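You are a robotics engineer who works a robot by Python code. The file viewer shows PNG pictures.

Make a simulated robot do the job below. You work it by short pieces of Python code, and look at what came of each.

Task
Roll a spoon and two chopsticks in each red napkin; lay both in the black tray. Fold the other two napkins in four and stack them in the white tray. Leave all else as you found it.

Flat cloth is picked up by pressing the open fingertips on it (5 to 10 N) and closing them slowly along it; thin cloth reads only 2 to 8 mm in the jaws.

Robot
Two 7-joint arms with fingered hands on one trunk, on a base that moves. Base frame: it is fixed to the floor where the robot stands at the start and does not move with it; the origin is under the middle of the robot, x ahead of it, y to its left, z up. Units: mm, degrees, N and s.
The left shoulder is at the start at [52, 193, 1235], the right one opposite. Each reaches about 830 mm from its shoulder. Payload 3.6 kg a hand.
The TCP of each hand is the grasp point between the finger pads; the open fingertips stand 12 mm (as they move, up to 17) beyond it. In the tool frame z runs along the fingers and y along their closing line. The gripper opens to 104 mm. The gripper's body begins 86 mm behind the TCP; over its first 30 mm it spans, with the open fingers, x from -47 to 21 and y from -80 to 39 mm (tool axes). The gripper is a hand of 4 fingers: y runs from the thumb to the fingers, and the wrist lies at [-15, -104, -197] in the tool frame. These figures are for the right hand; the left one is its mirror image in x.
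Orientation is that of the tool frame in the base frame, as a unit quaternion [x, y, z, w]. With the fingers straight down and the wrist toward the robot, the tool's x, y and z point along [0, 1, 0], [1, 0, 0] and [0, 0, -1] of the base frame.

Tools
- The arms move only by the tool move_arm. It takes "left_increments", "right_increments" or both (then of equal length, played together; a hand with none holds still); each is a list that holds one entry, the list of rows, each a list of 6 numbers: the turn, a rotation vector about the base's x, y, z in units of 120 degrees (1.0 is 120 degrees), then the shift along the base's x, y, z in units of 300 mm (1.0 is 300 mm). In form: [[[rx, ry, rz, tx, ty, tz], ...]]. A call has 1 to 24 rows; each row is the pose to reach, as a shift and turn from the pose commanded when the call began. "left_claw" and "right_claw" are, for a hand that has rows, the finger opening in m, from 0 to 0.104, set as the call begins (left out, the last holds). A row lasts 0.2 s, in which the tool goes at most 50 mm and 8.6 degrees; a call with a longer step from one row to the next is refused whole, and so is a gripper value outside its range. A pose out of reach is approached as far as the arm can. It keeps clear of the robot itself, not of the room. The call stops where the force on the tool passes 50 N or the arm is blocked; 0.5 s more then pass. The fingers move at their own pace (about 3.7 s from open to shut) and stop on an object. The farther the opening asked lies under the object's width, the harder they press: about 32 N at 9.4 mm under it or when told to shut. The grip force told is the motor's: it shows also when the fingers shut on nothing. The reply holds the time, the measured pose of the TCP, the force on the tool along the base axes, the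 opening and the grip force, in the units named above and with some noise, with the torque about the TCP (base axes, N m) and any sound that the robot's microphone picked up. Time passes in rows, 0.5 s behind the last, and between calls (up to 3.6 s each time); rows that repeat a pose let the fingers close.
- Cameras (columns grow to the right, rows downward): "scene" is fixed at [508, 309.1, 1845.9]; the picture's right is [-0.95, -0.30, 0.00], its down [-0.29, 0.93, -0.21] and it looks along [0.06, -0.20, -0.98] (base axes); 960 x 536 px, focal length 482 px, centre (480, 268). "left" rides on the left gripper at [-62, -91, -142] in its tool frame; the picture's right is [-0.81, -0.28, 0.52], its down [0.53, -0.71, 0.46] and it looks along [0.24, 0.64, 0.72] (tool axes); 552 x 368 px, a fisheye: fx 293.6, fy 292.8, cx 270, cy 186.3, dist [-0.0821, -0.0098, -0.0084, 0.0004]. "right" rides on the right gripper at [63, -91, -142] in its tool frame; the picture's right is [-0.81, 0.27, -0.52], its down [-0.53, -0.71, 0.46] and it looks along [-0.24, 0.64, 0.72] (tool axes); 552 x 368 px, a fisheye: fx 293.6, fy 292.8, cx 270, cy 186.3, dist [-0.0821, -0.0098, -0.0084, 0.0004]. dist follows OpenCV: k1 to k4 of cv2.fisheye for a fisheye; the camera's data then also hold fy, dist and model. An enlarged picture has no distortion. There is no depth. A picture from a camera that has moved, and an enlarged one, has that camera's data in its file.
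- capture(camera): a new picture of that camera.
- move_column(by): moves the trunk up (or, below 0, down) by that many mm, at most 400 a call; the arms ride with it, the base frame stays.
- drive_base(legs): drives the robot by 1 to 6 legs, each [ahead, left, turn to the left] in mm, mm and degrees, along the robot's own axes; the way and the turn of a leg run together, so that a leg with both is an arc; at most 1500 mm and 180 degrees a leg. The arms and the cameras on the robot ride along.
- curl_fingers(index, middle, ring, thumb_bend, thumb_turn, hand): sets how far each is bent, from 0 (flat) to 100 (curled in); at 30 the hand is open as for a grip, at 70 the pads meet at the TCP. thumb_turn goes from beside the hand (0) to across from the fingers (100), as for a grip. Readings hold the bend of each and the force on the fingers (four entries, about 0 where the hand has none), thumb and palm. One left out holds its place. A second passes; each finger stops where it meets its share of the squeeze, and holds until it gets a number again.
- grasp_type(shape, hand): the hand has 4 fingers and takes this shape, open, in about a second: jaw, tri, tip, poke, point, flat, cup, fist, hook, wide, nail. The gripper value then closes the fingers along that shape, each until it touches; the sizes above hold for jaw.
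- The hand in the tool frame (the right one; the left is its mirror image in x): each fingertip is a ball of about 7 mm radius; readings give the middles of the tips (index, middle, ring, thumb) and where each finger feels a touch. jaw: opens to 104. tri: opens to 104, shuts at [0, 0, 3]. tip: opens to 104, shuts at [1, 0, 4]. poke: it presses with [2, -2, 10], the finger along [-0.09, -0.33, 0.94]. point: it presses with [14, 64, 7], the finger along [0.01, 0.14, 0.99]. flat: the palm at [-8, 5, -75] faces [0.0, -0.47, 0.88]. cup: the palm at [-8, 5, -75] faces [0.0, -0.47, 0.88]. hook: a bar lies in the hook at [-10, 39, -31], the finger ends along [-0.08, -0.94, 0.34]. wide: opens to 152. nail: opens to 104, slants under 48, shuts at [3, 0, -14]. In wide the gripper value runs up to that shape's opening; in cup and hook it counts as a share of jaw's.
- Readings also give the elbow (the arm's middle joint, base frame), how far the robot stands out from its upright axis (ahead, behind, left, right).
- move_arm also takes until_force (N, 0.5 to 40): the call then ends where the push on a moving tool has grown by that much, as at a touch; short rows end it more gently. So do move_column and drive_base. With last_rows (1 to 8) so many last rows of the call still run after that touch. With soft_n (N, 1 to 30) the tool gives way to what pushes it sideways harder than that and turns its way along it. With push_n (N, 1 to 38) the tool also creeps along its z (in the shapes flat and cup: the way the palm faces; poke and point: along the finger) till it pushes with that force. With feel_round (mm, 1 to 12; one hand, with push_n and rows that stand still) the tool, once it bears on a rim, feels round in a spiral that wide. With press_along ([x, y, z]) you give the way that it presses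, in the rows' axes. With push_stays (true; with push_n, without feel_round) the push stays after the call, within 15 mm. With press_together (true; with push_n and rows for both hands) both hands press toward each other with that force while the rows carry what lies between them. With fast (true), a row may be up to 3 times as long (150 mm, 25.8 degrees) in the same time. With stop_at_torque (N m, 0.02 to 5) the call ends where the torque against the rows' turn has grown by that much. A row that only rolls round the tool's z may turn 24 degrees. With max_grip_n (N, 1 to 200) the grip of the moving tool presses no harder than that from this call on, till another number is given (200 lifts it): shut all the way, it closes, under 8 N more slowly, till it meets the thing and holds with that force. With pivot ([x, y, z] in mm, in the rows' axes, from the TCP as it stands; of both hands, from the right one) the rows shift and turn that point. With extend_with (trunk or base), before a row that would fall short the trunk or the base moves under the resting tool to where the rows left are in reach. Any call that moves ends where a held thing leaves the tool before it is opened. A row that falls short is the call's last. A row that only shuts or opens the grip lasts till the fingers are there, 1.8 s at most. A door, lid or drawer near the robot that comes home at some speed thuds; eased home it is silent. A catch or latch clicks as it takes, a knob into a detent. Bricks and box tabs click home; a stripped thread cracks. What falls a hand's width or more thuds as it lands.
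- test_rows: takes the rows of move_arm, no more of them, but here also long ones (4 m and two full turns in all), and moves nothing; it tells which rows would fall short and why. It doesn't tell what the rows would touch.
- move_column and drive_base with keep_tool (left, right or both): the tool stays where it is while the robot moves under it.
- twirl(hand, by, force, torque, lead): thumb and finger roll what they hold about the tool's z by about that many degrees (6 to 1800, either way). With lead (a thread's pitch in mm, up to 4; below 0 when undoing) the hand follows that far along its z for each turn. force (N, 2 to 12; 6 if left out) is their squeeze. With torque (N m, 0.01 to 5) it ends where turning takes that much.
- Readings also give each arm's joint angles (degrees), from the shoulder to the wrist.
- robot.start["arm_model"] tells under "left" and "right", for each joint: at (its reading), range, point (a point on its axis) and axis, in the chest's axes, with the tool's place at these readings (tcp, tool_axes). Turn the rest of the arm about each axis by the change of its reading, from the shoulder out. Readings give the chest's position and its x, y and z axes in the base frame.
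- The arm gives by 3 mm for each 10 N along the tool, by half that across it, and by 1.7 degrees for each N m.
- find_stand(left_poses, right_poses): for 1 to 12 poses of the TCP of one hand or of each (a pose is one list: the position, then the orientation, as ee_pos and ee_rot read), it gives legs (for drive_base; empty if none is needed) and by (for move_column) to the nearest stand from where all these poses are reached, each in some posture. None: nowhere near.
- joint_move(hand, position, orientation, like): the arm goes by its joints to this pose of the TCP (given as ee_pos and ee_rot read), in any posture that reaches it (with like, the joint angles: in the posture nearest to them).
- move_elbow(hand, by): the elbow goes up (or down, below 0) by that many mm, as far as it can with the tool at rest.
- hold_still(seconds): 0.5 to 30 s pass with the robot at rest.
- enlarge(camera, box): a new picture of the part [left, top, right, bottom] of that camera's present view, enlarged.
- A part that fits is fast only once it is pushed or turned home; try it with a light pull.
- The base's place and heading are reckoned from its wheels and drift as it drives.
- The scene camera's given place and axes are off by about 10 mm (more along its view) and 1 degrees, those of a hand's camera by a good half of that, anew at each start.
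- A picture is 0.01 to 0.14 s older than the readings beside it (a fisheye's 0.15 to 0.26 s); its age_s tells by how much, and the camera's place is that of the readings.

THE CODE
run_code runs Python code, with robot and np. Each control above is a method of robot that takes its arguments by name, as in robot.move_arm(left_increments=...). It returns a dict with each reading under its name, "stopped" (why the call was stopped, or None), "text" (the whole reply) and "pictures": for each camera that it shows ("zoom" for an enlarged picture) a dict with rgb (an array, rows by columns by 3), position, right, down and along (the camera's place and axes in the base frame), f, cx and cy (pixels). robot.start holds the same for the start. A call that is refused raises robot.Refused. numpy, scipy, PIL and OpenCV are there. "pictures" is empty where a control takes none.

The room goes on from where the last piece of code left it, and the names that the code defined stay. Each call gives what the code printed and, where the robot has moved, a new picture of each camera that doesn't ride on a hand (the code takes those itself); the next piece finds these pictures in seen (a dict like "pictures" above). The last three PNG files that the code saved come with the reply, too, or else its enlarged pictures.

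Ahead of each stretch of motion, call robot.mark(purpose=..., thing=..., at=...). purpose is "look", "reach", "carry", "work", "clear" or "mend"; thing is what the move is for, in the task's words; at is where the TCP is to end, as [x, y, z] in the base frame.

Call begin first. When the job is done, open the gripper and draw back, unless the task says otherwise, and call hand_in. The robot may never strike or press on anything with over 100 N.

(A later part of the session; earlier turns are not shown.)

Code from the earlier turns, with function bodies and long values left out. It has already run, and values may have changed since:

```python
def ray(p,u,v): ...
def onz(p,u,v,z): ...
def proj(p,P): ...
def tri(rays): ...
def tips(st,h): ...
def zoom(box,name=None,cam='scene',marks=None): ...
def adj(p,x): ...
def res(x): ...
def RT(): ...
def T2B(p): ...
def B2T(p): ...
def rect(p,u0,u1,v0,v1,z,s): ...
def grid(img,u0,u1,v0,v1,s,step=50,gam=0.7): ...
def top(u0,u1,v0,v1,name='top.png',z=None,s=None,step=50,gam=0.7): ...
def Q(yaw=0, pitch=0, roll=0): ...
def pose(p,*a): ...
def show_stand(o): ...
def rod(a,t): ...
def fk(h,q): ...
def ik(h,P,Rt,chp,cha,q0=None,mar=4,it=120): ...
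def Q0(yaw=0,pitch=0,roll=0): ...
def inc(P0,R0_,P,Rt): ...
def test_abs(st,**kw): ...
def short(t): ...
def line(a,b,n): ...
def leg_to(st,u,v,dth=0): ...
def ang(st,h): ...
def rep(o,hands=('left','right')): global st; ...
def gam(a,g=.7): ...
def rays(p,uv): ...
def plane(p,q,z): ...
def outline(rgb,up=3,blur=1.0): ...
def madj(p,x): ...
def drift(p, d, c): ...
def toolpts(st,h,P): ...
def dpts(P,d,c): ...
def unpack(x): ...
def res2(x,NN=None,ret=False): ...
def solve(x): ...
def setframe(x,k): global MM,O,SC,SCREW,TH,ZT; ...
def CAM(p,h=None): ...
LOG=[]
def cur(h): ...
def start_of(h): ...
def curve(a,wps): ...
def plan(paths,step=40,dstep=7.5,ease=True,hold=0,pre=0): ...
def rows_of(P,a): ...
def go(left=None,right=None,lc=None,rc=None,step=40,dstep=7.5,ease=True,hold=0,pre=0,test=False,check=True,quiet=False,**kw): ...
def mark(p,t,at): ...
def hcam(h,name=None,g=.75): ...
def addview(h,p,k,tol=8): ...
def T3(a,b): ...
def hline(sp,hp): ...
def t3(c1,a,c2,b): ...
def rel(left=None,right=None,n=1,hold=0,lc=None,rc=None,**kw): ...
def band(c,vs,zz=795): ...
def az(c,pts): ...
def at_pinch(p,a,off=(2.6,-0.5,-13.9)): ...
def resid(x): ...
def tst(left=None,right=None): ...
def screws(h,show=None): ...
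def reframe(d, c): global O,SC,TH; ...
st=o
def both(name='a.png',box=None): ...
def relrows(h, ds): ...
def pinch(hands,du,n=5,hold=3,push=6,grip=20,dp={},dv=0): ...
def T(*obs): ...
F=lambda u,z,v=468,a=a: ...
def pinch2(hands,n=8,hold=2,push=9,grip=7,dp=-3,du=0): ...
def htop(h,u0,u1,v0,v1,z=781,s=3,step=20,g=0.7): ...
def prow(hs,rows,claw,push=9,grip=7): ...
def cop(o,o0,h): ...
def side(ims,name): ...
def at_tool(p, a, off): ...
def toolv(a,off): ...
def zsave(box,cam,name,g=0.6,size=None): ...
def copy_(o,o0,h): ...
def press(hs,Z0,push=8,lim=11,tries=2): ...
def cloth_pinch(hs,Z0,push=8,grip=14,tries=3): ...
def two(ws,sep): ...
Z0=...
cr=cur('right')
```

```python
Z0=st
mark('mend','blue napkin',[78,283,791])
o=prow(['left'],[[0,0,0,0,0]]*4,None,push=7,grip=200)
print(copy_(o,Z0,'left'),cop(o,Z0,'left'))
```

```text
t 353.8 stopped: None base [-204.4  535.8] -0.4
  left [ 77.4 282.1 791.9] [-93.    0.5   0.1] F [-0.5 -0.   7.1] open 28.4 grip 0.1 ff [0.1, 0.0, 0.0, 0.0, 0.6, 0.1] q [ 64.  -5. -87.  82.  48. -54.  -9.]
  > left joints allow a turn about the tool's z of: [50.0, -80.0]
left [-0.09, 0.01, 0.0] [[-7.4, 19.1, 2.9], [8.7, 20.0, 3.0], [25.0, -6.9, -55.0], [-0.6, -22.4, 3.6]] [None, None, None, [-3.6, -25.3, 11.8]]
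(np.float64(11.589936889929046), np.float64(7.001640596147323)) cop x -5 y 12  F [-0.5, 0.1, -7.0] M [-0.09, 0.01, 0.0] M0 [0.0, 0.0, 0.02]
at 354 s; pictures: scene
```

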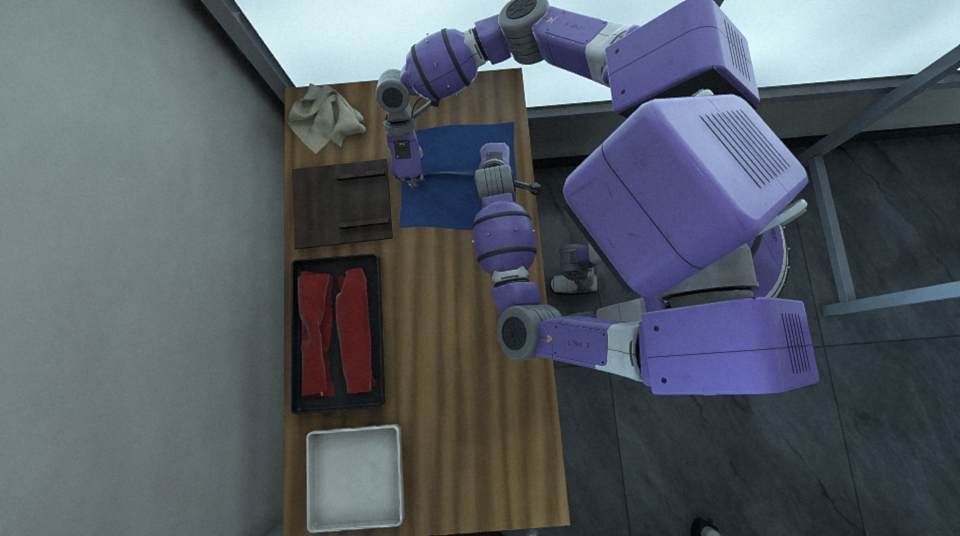

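```python
mark('mend','blue napkin',[78,283,791])
o=go(left=[[78,283,796.5,-93,0.4,0]],step=10,quiet=True)
Z0=go(left=[[78,282.5,796,-93,0.4,0]],lc=42,hold=1)
o=prow(['left'],[[0,0,0,0,0]]*4,None,push=7,grip=200)
print(copy_(o,Z0,'left'),cop(o,Z0,'left'))
```

```text
t 355.1 stopped: None base [-204.4  535.8] -0.4
  left [ 78.  283.3 796.2] [-93.    0.9  -0.3] F [-0.2  0.1 -0.1] open 41.0 grip 0.1 ff [0.0, 0.0, 0.1, 0.1, 0.0, 0.1] q [ 65.  -5. -86.  82.  48. -55.  -8.]
  > left joints allow a turn about the tool's z of: [50.0, -80.0]
t 356.2 stopped: None base [-204.3  535.8] -0.4
  left [ 77.6 281.6 792.2] [-93.2   0.2  -0.3] F [0.3 0.5 6.2] open 41.8 grip 0.2 ff [0.0, 0.0, 0.1, 0.2, 0.0, 0.0] q [ 64.  -5. -86.  82.  48. -54.  -9.]
  > left joints allow a turn about the tool's z of: [50.0, -80.0]
left [-0.16, 0.0, 0.02] [[-8.1, 27.1, 3.5], [9.7, 27.1, 4.8], [25.0, -6.9, -55.0], [-0.4, -28.2, 3.5]] None
(np.float64(24.092478477994568), np.float64(6.301125296387002)) cop x -12 y 24  F [0.4, -0.5, -6.3] M [-0.16, 0.0, 0.02] M0 [0.0, -0.02, 0.03]
at 356 s; pictures: scene
```

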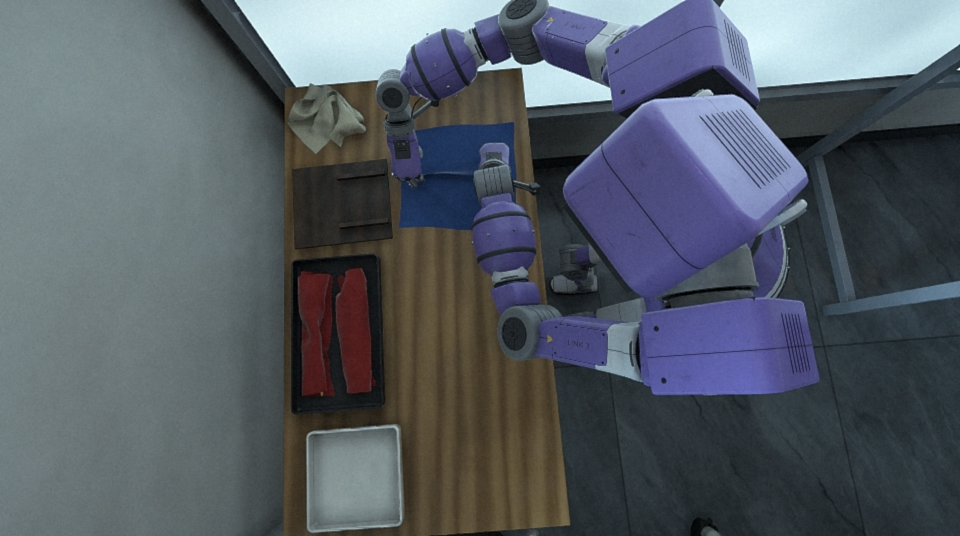

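```python
o=prow(['left'],[[0,0,0,0,-0.6]]*2,None,push=7,grip=200)
y,f=copy_(o,Z0,'left');print(y,f)
if y>19:
    o=prow(['left'],[[0,0,0,0,-0.5]]*2,None,push=7,grip=200)
    y,f=copy_(o,Z0,'left');print(y,f)
if -19<y<=19:
    mark('work','blue napkin',[78,282,791])
    o=prow(['left'],[[0,0,0,0,0]]*9,0,push=7,grip=14)
both('/tmp/a.png',[160,130,380,350])
side([htop('left',0,340,100,440,z=781,s=2.2),htop('right',0,340,100,440,z=781,s=2.2)],'/tmp/h.png')
```

```text
t 357.0 stopped: None base [-204.4  535.8] -0.4
  left [ 78.  281.5 792.1] [-93.2  -0.2  -0.3] F [-0.6  1.1  8. ] open 42.5 grip 0.0 ff [0.1, 0.0, 0.0, 0.1, 0.0, 0.1] q [ 64.  -5. -86.  82.  48. -53. -10.]
  > left joints allow a turn about the tool's z of: [50.0, -80.0]
left [-0.22, 0.0, -0.01] [[-9.3, 28.6, 3.9], [8.9, 28.2, 3.6], [25.0, -6.9, -55.0], [-0.4, -28.2, 3.5]] None
26.48589624693394 8.100874499525883
t 357.8 stopped: None base [-204.3  535.8] -0.4
  left [ 77.6 281.7 792.3] [-93.3  -0.5  -0.2] F [ 0.3 -0.   6.8] open 42.5 grip 0.0 ff [0.0, 0.1, 0.0, 0.1, 1.6, 0.0] q [ 64.  -5. -86.  82.  48. -53. -10.]
  > left joints allow a turn about the tool's z of: [50.0, -80.0]
left [0.13, 0.04, 0.01] [[-8.4, 29.7, 3.9], [8.9, 28.2, 3.6], [25.0, -6.9, -55.0], [-0.4, -28.2, 3.5]] [None, None, None, [-3.1, -31.9, 11.9]]
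-20.827901465969372 6.900867960811829
at 358 s; pictures: scene, a.png, h.png
```

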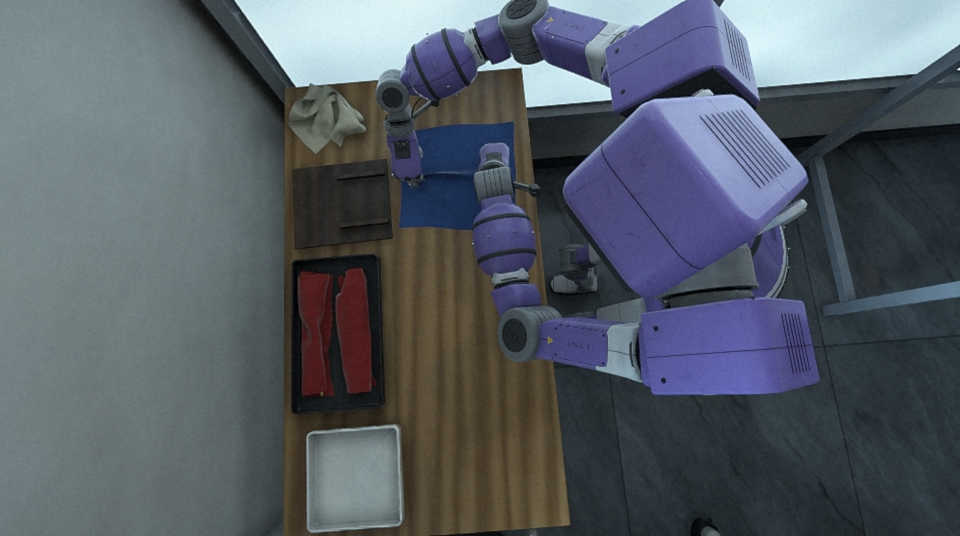

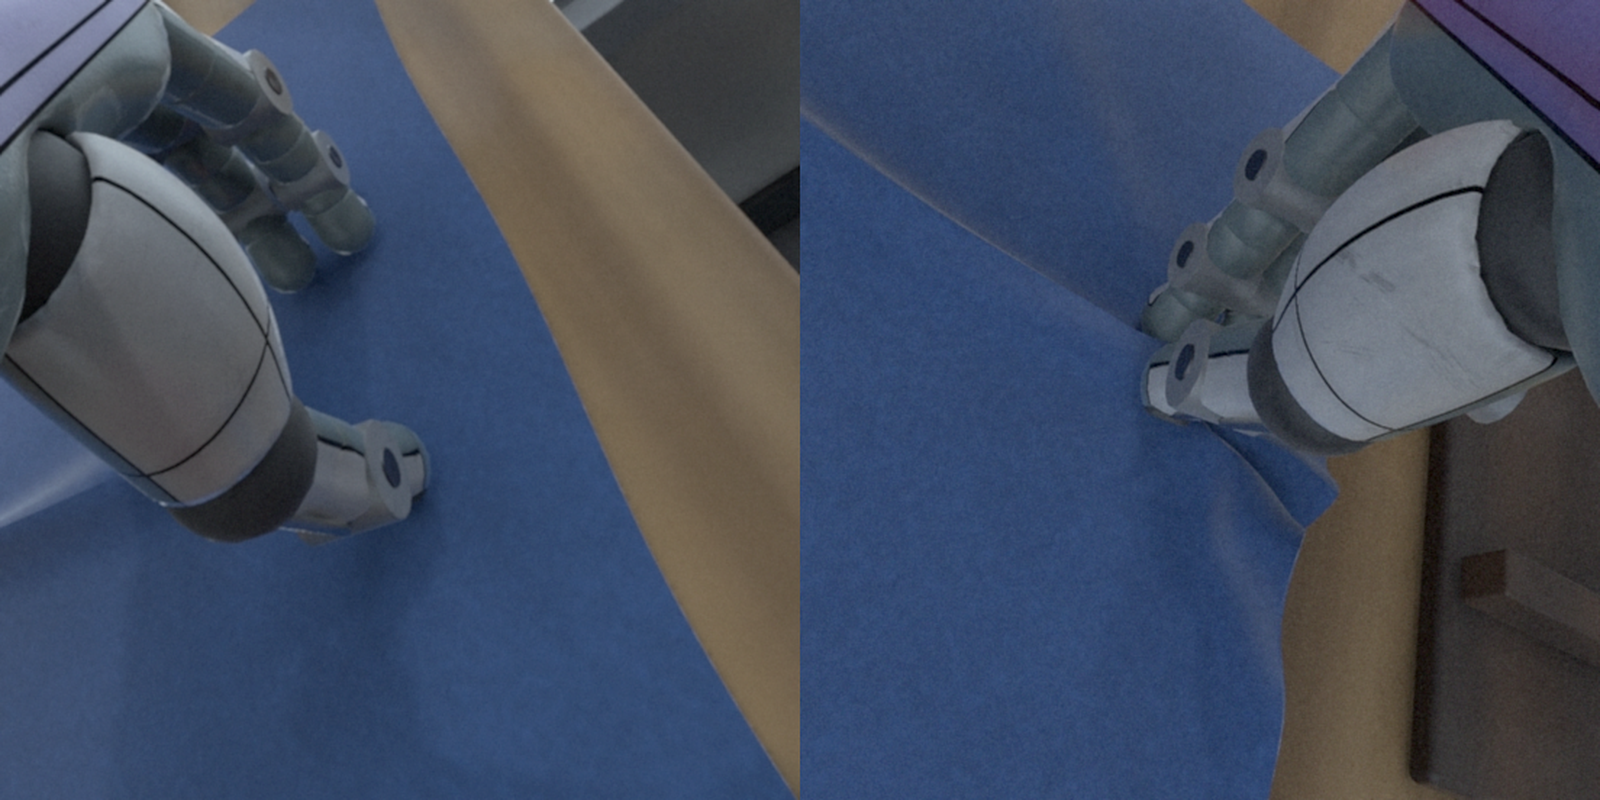

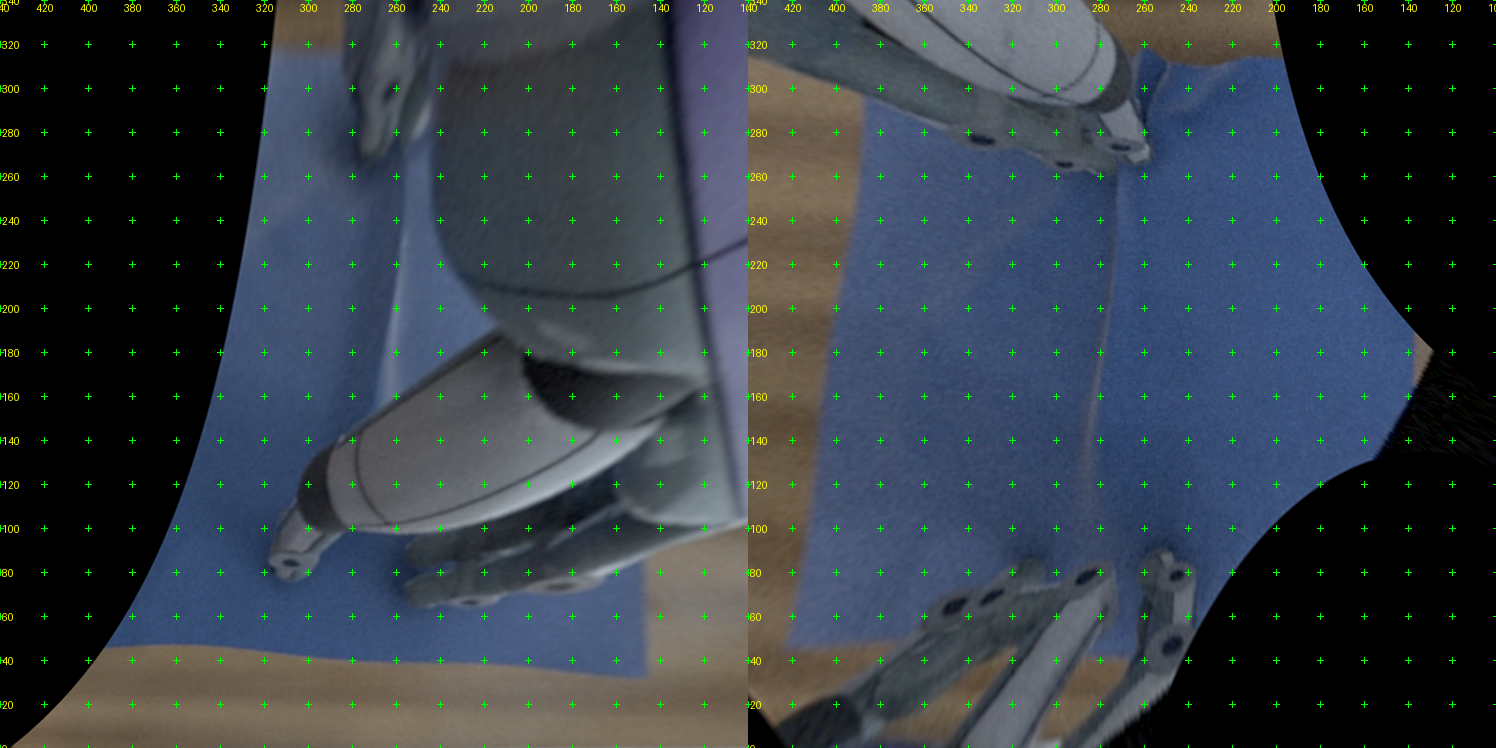

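```python
mark('work','blue napkin',[78,282,791])
o=prow(['left'],[[0,0,0,0,0.2]]*9,0,push=7.5,grip=14)
both('/tmp/a.png',[160,130,380,350])
side([htop('left',0,340,100,440,z=781,s=2.2),htop('right',0,340,100,440,z=781,s=2.2)],'/tmp/h.png')
top(0,340,100,440,'/tmp/t.png',z=781,step=20)
```

```text
t 360.2 stopped: None base [-204.3  535.7] -0.4
  left [ 78.8 281.3 792.9] [-93.3  -0.5  -0.1] F [ 1.3 -0.8  6.4] open 0.0 grip 14.1 ff [0.0, 0.0, 0.0, 0.1, 0.1, 0.0] q [ 64.  -5. -86.  82.  48. -53. -10.]
  > left joints allow a turn about the tool's z of: [50.0, -80.0]
left [-0.03, -0.05, 0.01] [[-9.3, 0.0, 2.7], [7.0, 2.7, 3.4], [25.3, -6.7, -60.4], [1.1, -10.3, 2.6]] None
at 360 s; pictures: scene, a.png, h.png, t.png
```

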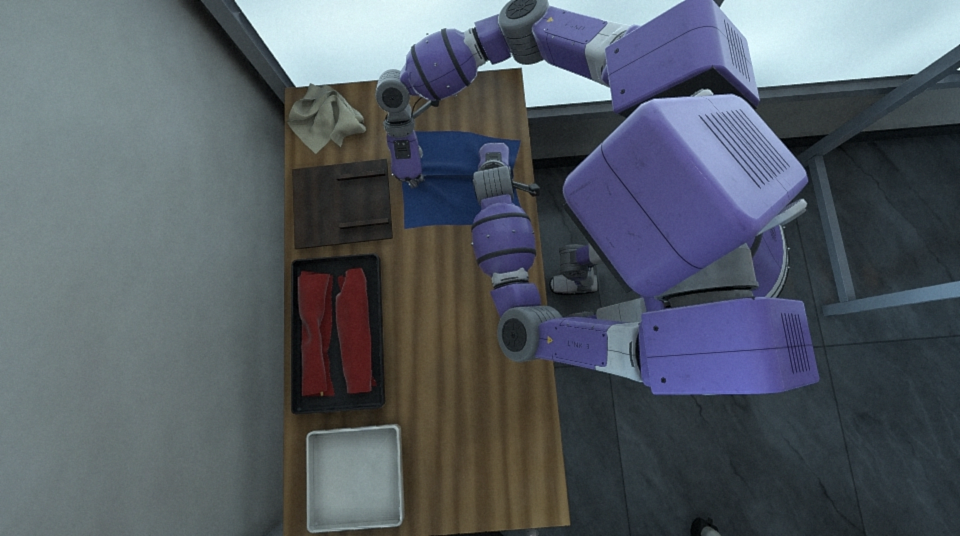

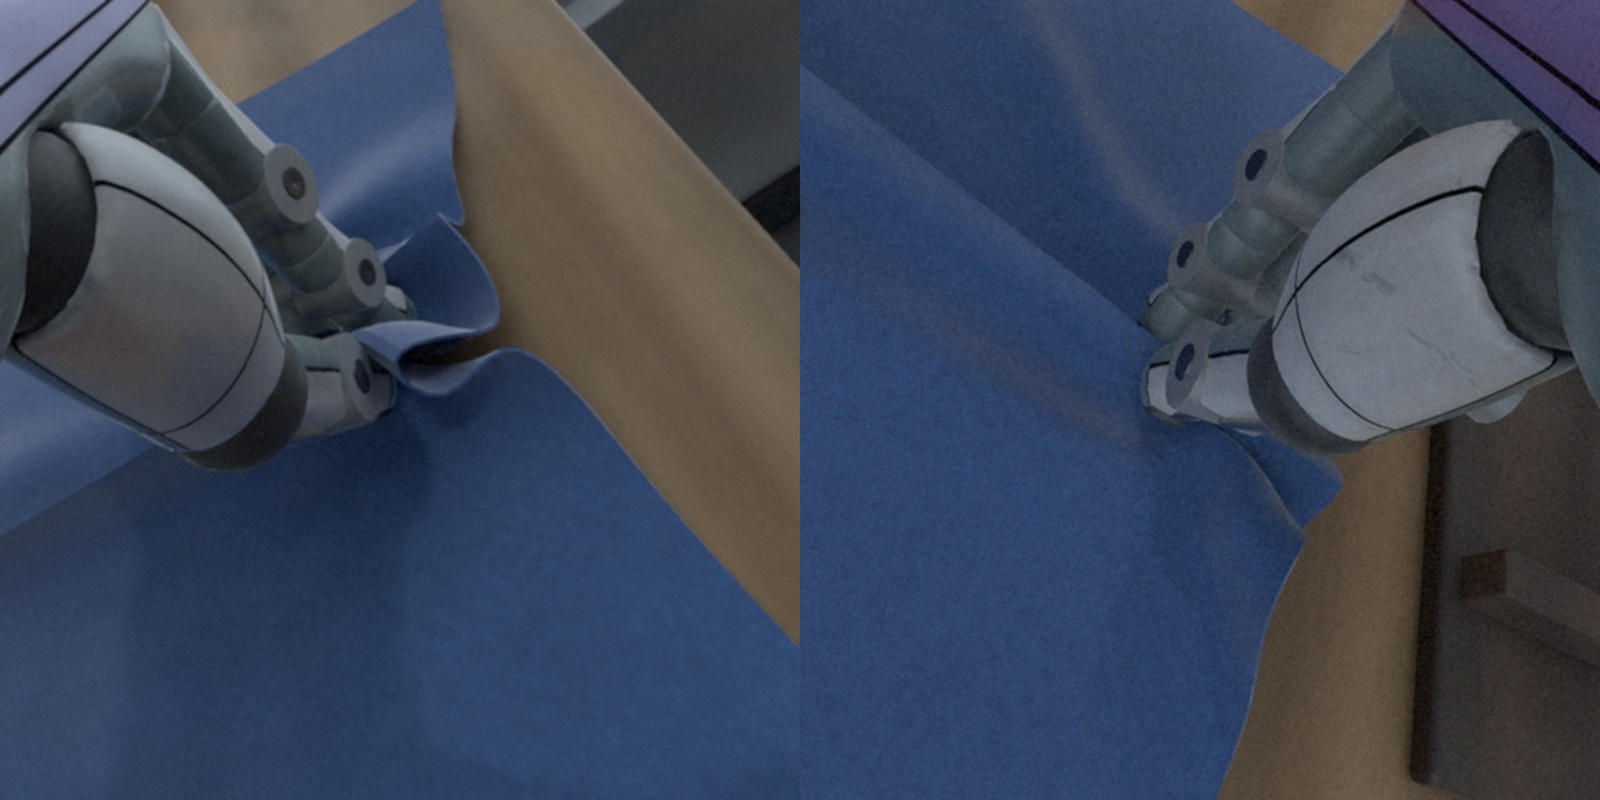

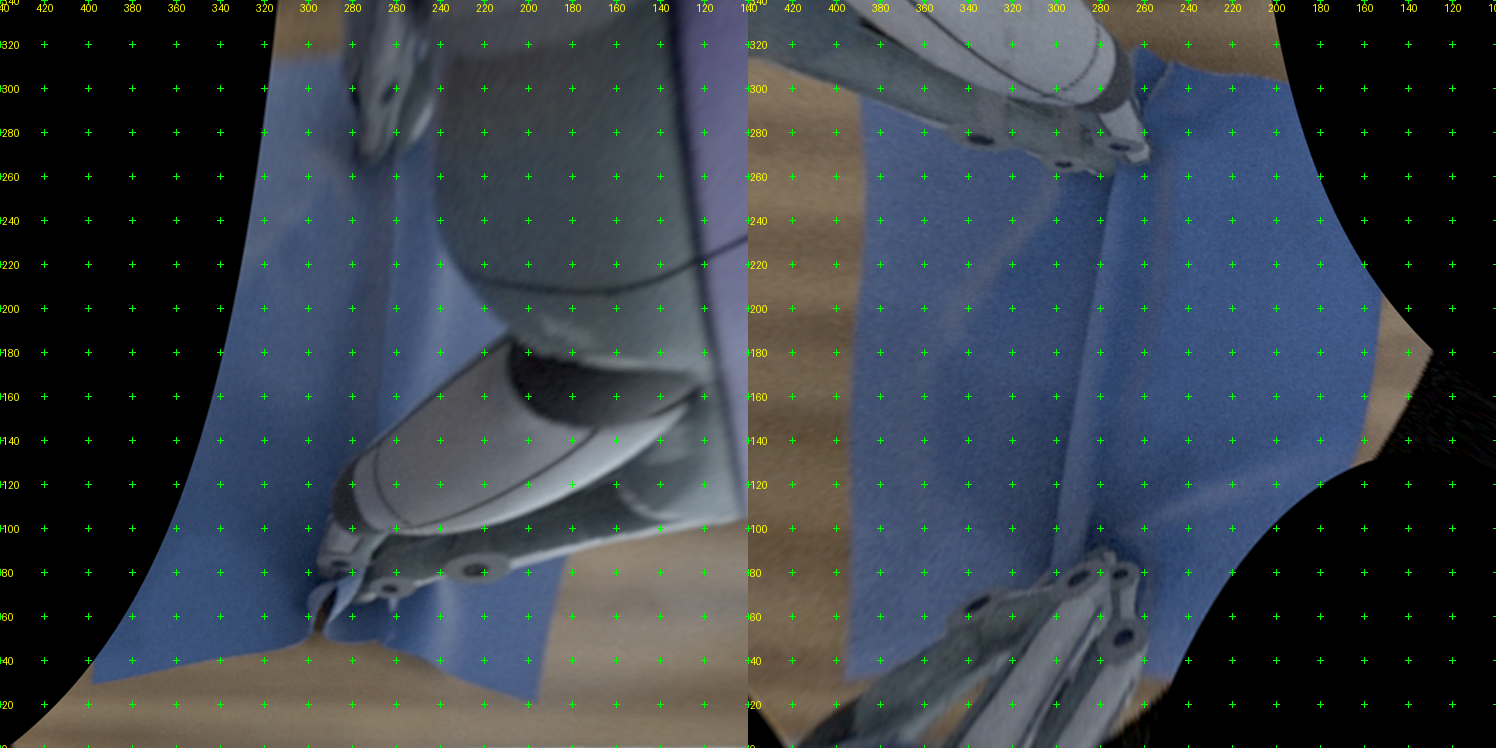

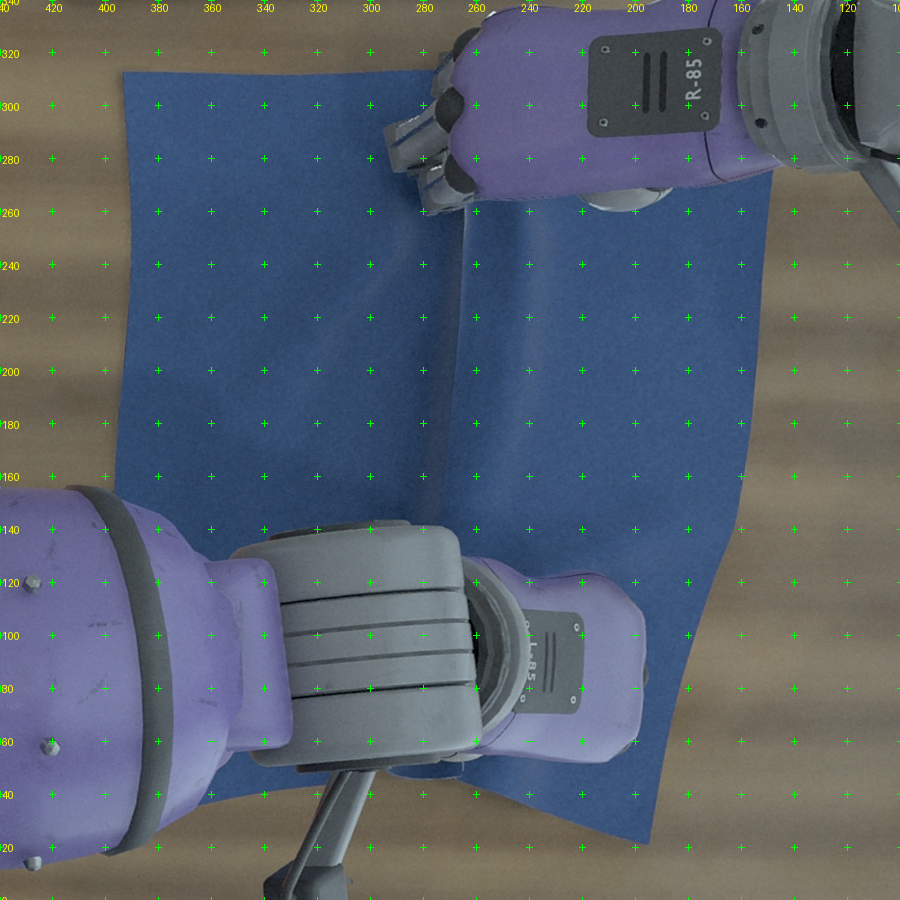

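```python
mark('work','blue napkin',[272,350,930])
o=go(left=[[80.5,283,812,-92.5,0,0],[81.5,305,875,-91,0,0],[82,350,922,-90,-3,0]],right=[[271.5,275,815,88,0,0],[272,300,882,89,0,0],[272,350,930,90,3,0]],step=22,hold=2,max_grip_n=16)
both('/tmp/a.png')
zsave([370,100,560,300],'scene','/tmp/z.png')
```

```text
t 362.6 stopped: None base [-204.3  535.7] -0.4
  left [ 81.5 351.6 918.1] [-89.8  -2.7  -0. ] F [ 0.4 -0.1 -0.5] open 0.0 grip 16.3 ff [0.0, 0.1, 0.1, 0.1, 0.0, 0.0] q [ 74.   9. -80. 112.  52. -66.   6.]
  right [272.3 349.8 929.6] [89.6  3.1 -0.1] F [-0.5  0.3  0. ] open 0.0 grip 16.0 ff [0.1, 0.0, 0.0, 0.1, 0.0, 0.0] q [ 78.  51. -59.  92.  98. -74. -59.]
  > left joints allow a turn about the tool's z of: [120.0, -80.0]
  > right joints allow a turn about the tool's z of: [200.0, -130.0]
at 363 s; pictures: scene, a.png, z.png
```

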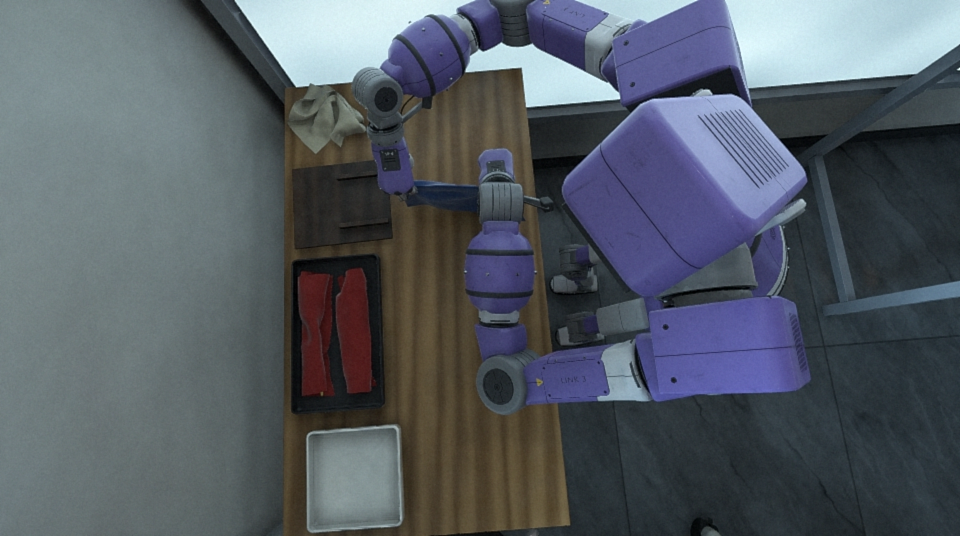

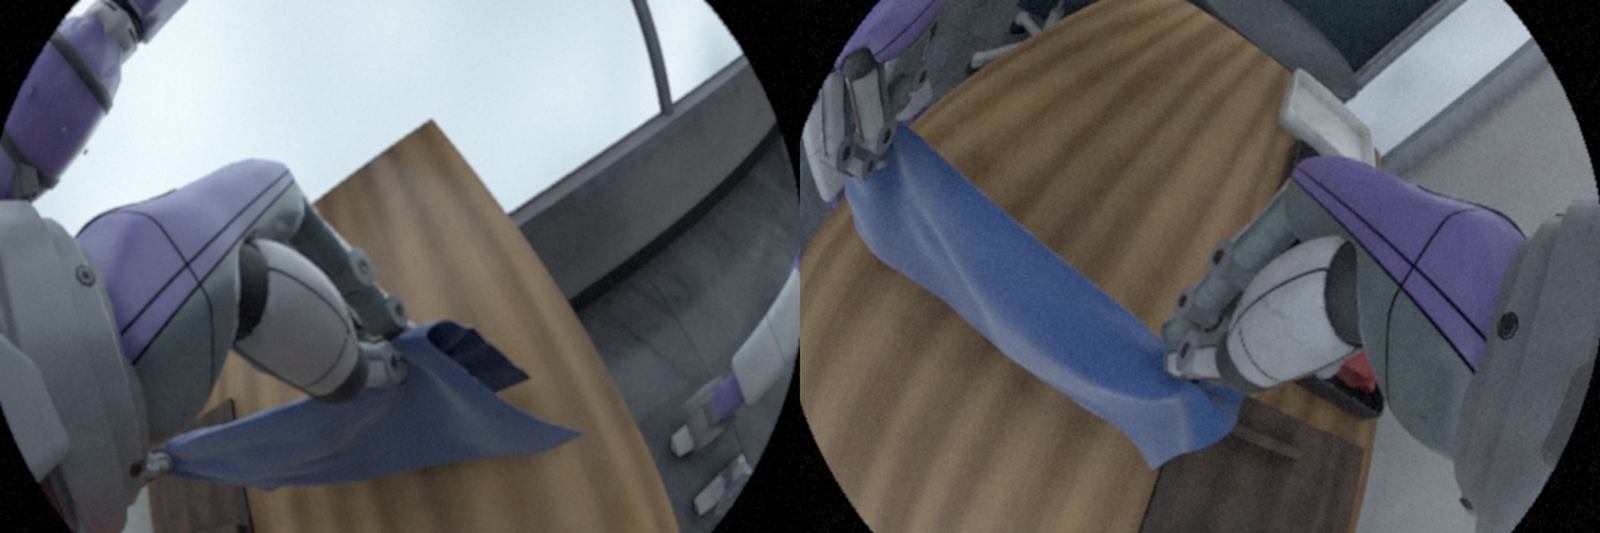

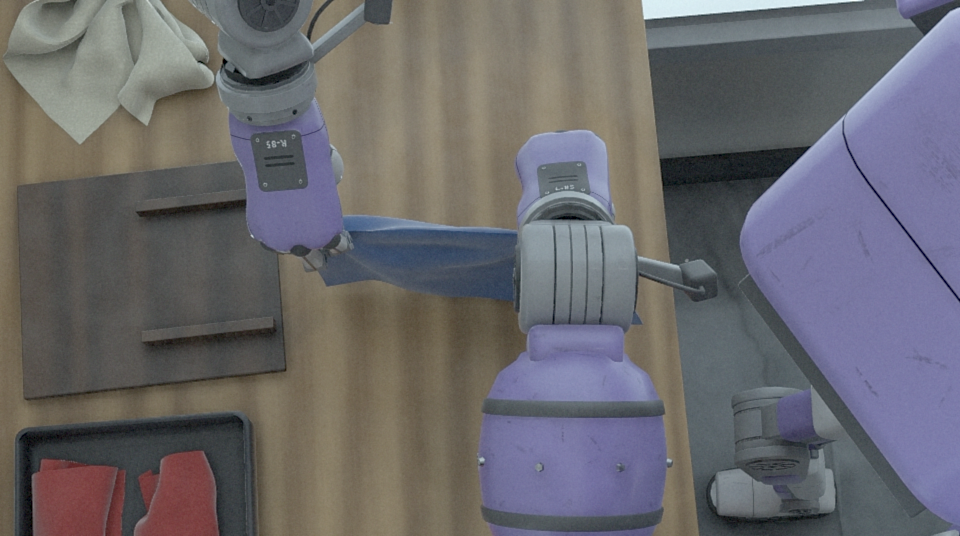

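```python
mark('work','blue napkin',[272,565,802])
W=[(380,908,6),(435,876,12),(495,838,17),(545,808,20),(565,802,20)]
dl=[-9,-7,-4,-1,0]; dv=[-1,-3,-5,-7,-8]
o=go(left=[[82,v+b,z+a,-90,-p,0] for (v,z,p),a,b in zip(W,dl,dv)],right=[[272,v,z,90,p,0] for v,z,p in W],step=17,hold=1,max_grip_n=16)
both('/tmp/a.png')
top(0,360,360,720,'/tmp/t.png',z=782,step=20)
```

```text
t 367.4 stopped: None base [-204.4  535.8] -0.4
  left [ 82.3 556.6 802.8] [-89.9 -20.3  -0.1] F [ 0.4 -0.4 -0.1] open 0.0 grip 16.2 ff [0.0, 0.0, 0.1, 0.0, 0.1, 0.1] q [ 60.  53. -86. 114.  98. -23. -62.]
  right [271.6 564.7 801.5] [89.8 19.9 -0.3] F [-0.1 -0.4  0.5] open 0.0 grip 15.8 ff [0.1, 0.0, 0.0, 0.1, 0.0, 0.1] q [ 79.  12. -78.  70.  68. -69. -35.]
  > left joints allow a turn about the tool's z of: [240.0, 0.0]
  > right joints allow a turn about the tool's z of: [150.0, -40.0]
at 367 s; pictures: scene, a.png, t.png
```

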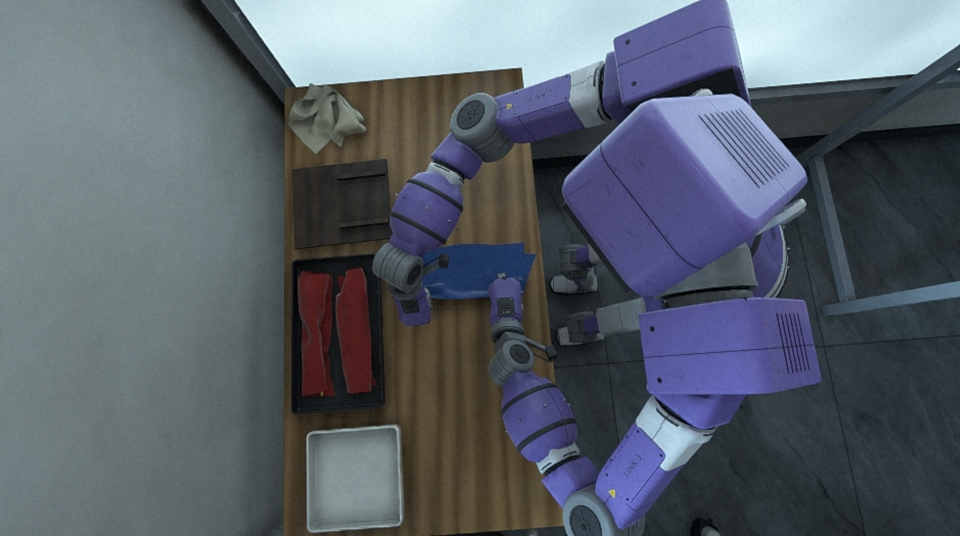

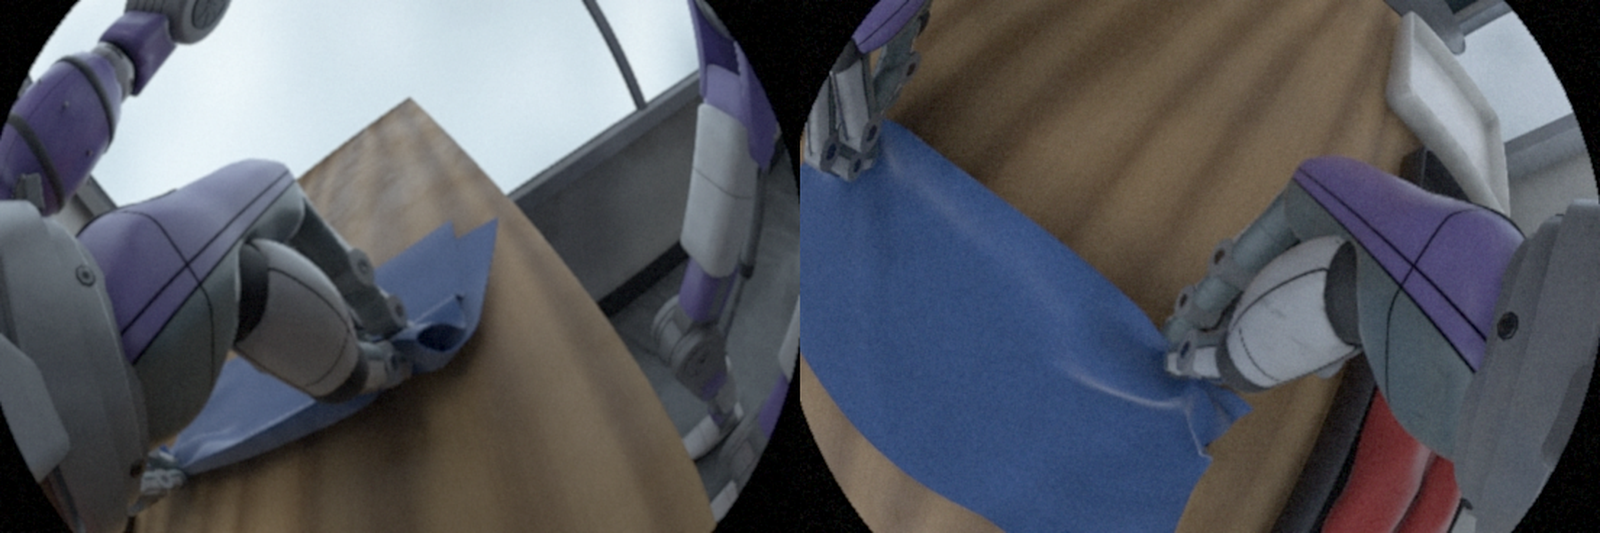

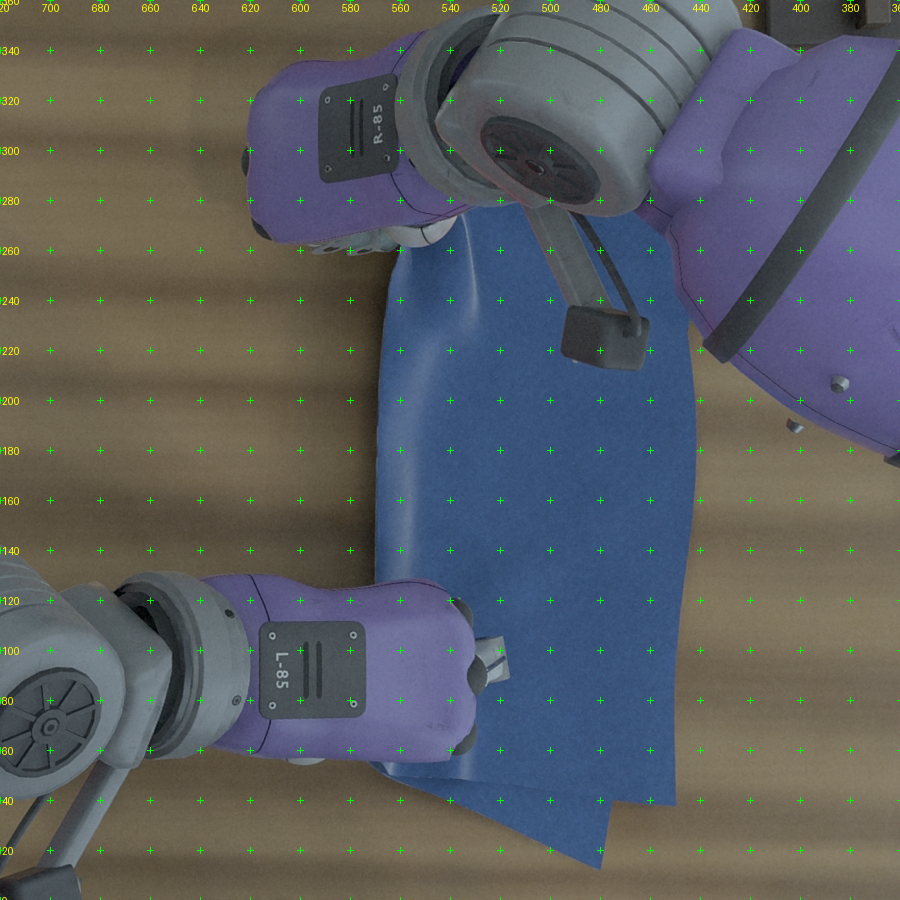

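```python
zsave([230,110,400,290],'left','/tmp/z1.png',0.7,1000)
side([htop('left',-20,200,400,620,z=782,s=3.4),htop('right',140,360,400,620,z=782,s=3.4)],'/tmp/h.png')
top(-10,130,420,600,'/tmp/t.png',z=782,step=20,gam=0.55)
```

```text
at 367 s; pictures: z1.png, h.png, t.png
```

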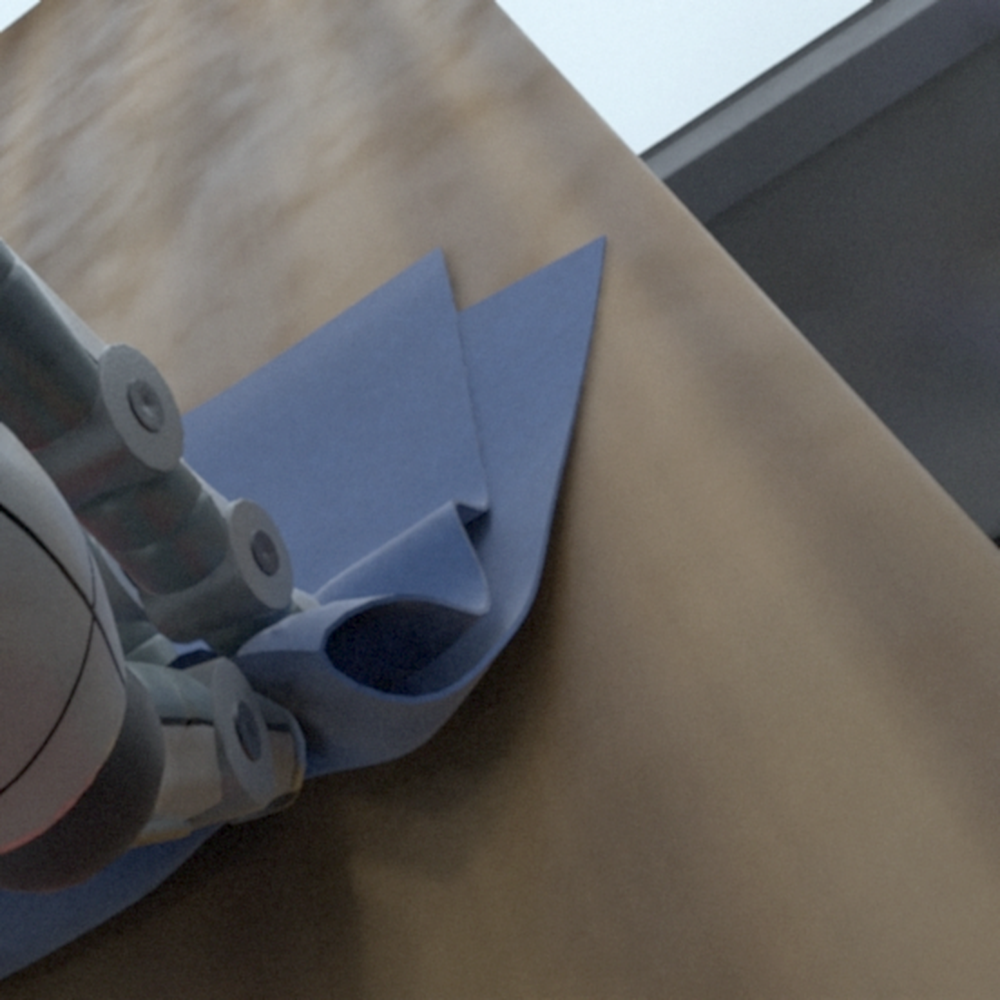

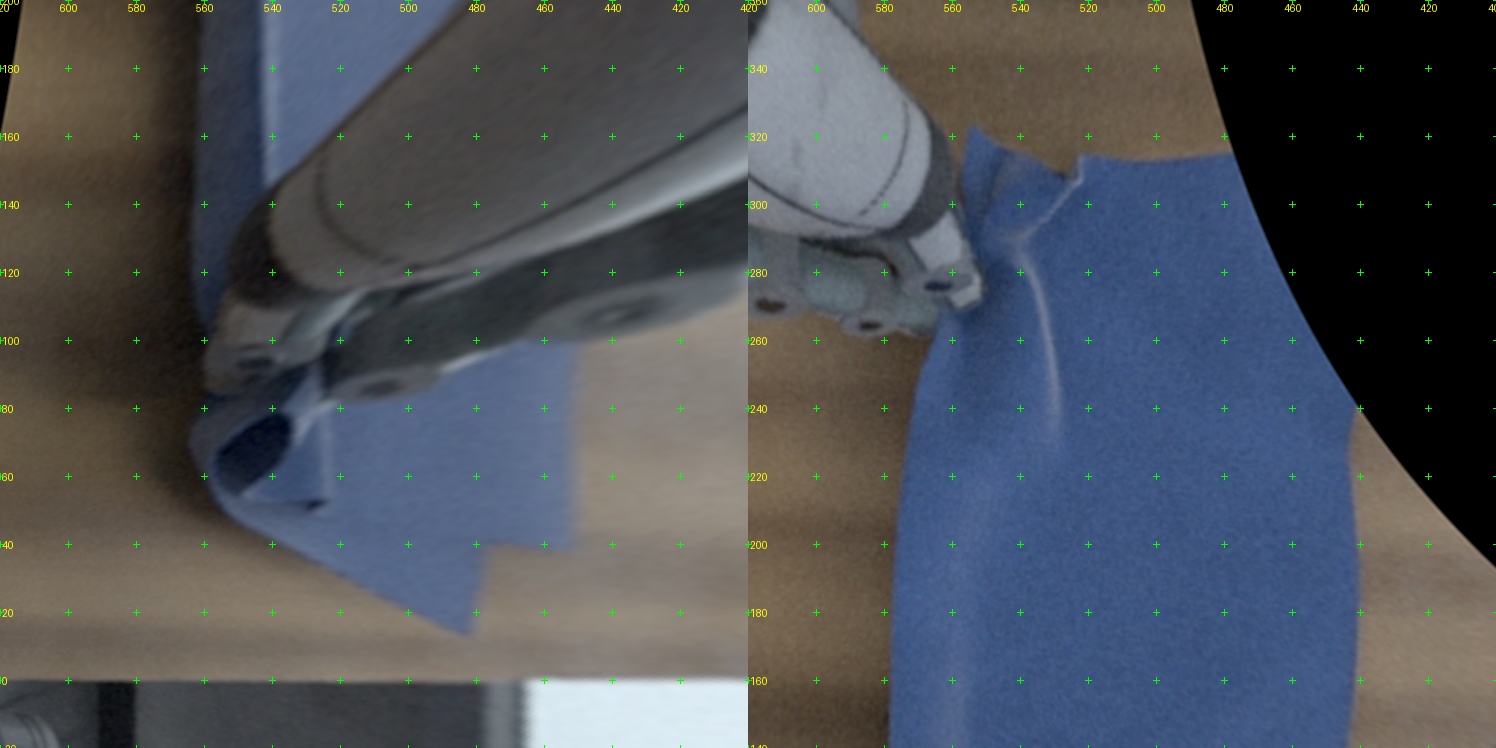

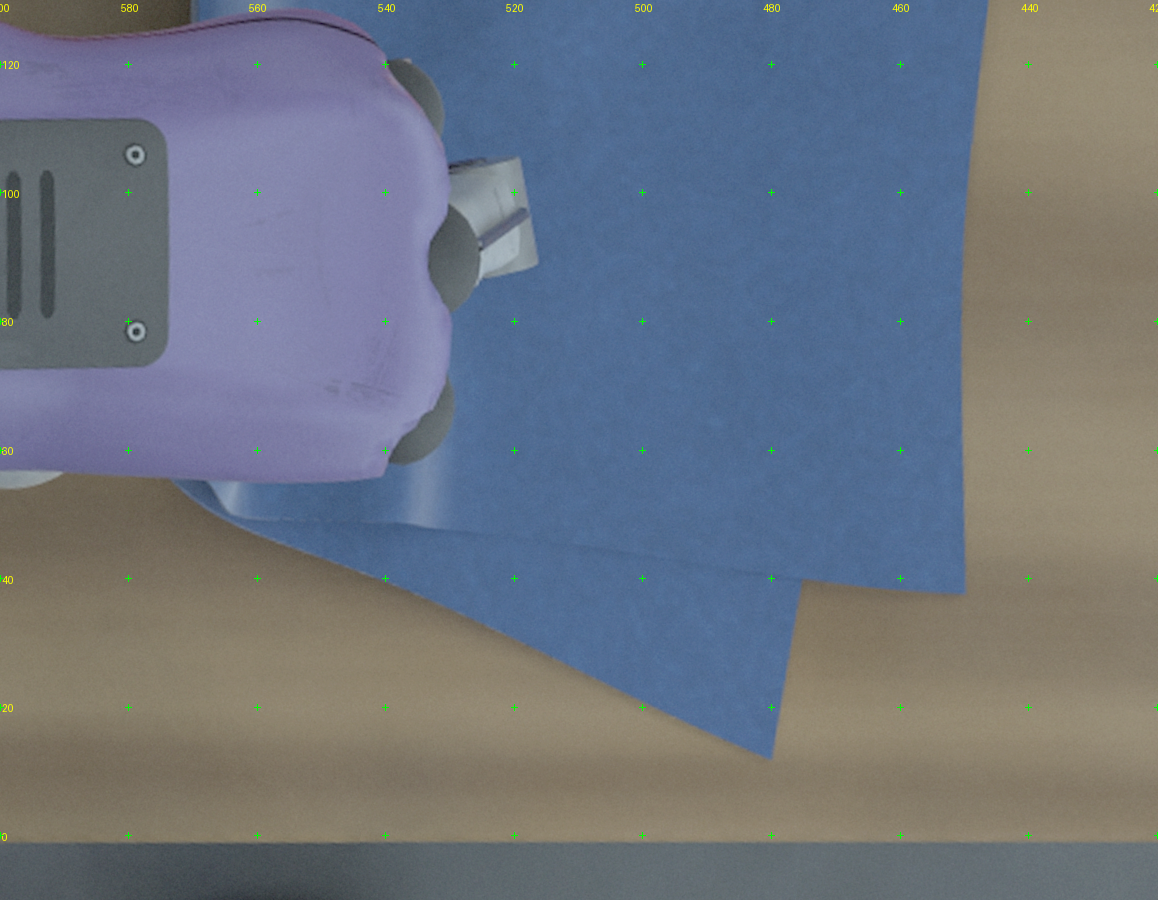

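```python
mark('mend','blue napkin',[272,520,898])
W=[(550,830,14),(525,875,8),(512,896,5),(530,898,6)]
dl=[-2,-6,-8,-8]; dv=[-6,-3,-2,-2]
L=[[82,v+b,z+a,-90,-p,0] for (v,z,p),a,b in zip(W,dl,dv)];Rr=[[272,v,z,90,p,0] for v,z,p in W]
W2=[(570,885,10),(620,845,16),(665,810,20),(682,802,20)]
dl2=[-8,-5,-1,0]; dv2=[-3,-5,-7,-8]
L2=[[82,v+b,z+a,-90,-p,0] for (v,z,p),a,b in zip(W2,dl2,dv2)];R2=[[272,v,z,90,p,0] for v,z,p in W2]
go(left=L+L2+[[82,720,820,-90,-20,0]],right=Rr+R2+[[272,725,820,90,20,0]],step=30,test=True)
```

```text
13 rows: every row is in reach
at 367 s; pictures: scene
```

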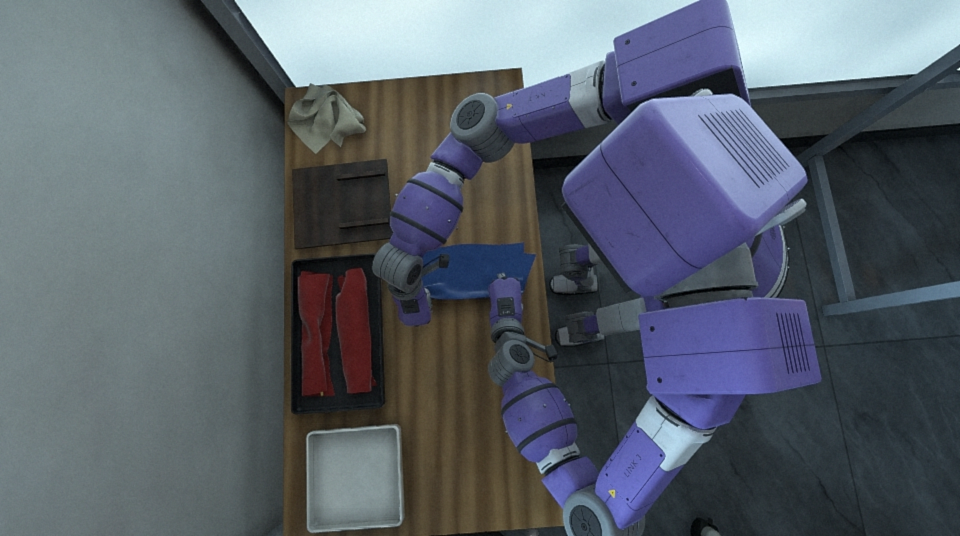

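```python
o=go(left=L,right=Rr,step=20,hold=1,max_grip_n=16)
both('/tmp/a.png')
zsave([230,130,430,330],'left','/tmp/z1.png',0.7,900)
top(-20,360,400,700,'/tmp/t.png',z=782,step=20)
```

```text
t 369.6 stopped: None base [-204.3  535.7] -0.4
  left [ 82.6 527.8 890.9] [-89.9  -6.3  -0. ] F [ 0.4 -0.1 -0.2] open 0.0 grip 16.4 ff [0.0, 0.1, 0.1, 0.0, 0.0, 0.1] q [ 74.  47. -85. 130.  63. -47. -10.]
  right [272.9 529.2 897.9] [89.8  5.9 -0.2] F [-0.8 -0.2 -0.2] open 0.0 grip 15.2 ff [0.1, 0.0, 0.0, 0.1, 0.1, 0.1] q [ 81.  27. -69.  89.  81. -69. -38.]
  > left joints allow a turn about the tool's z of: [240.0, -110.0]
  > right joints allow a turn about the tool's z of: [120.0, -130.0]
at 370 s; pictures: scene, a.png, z1.png, t.png
```

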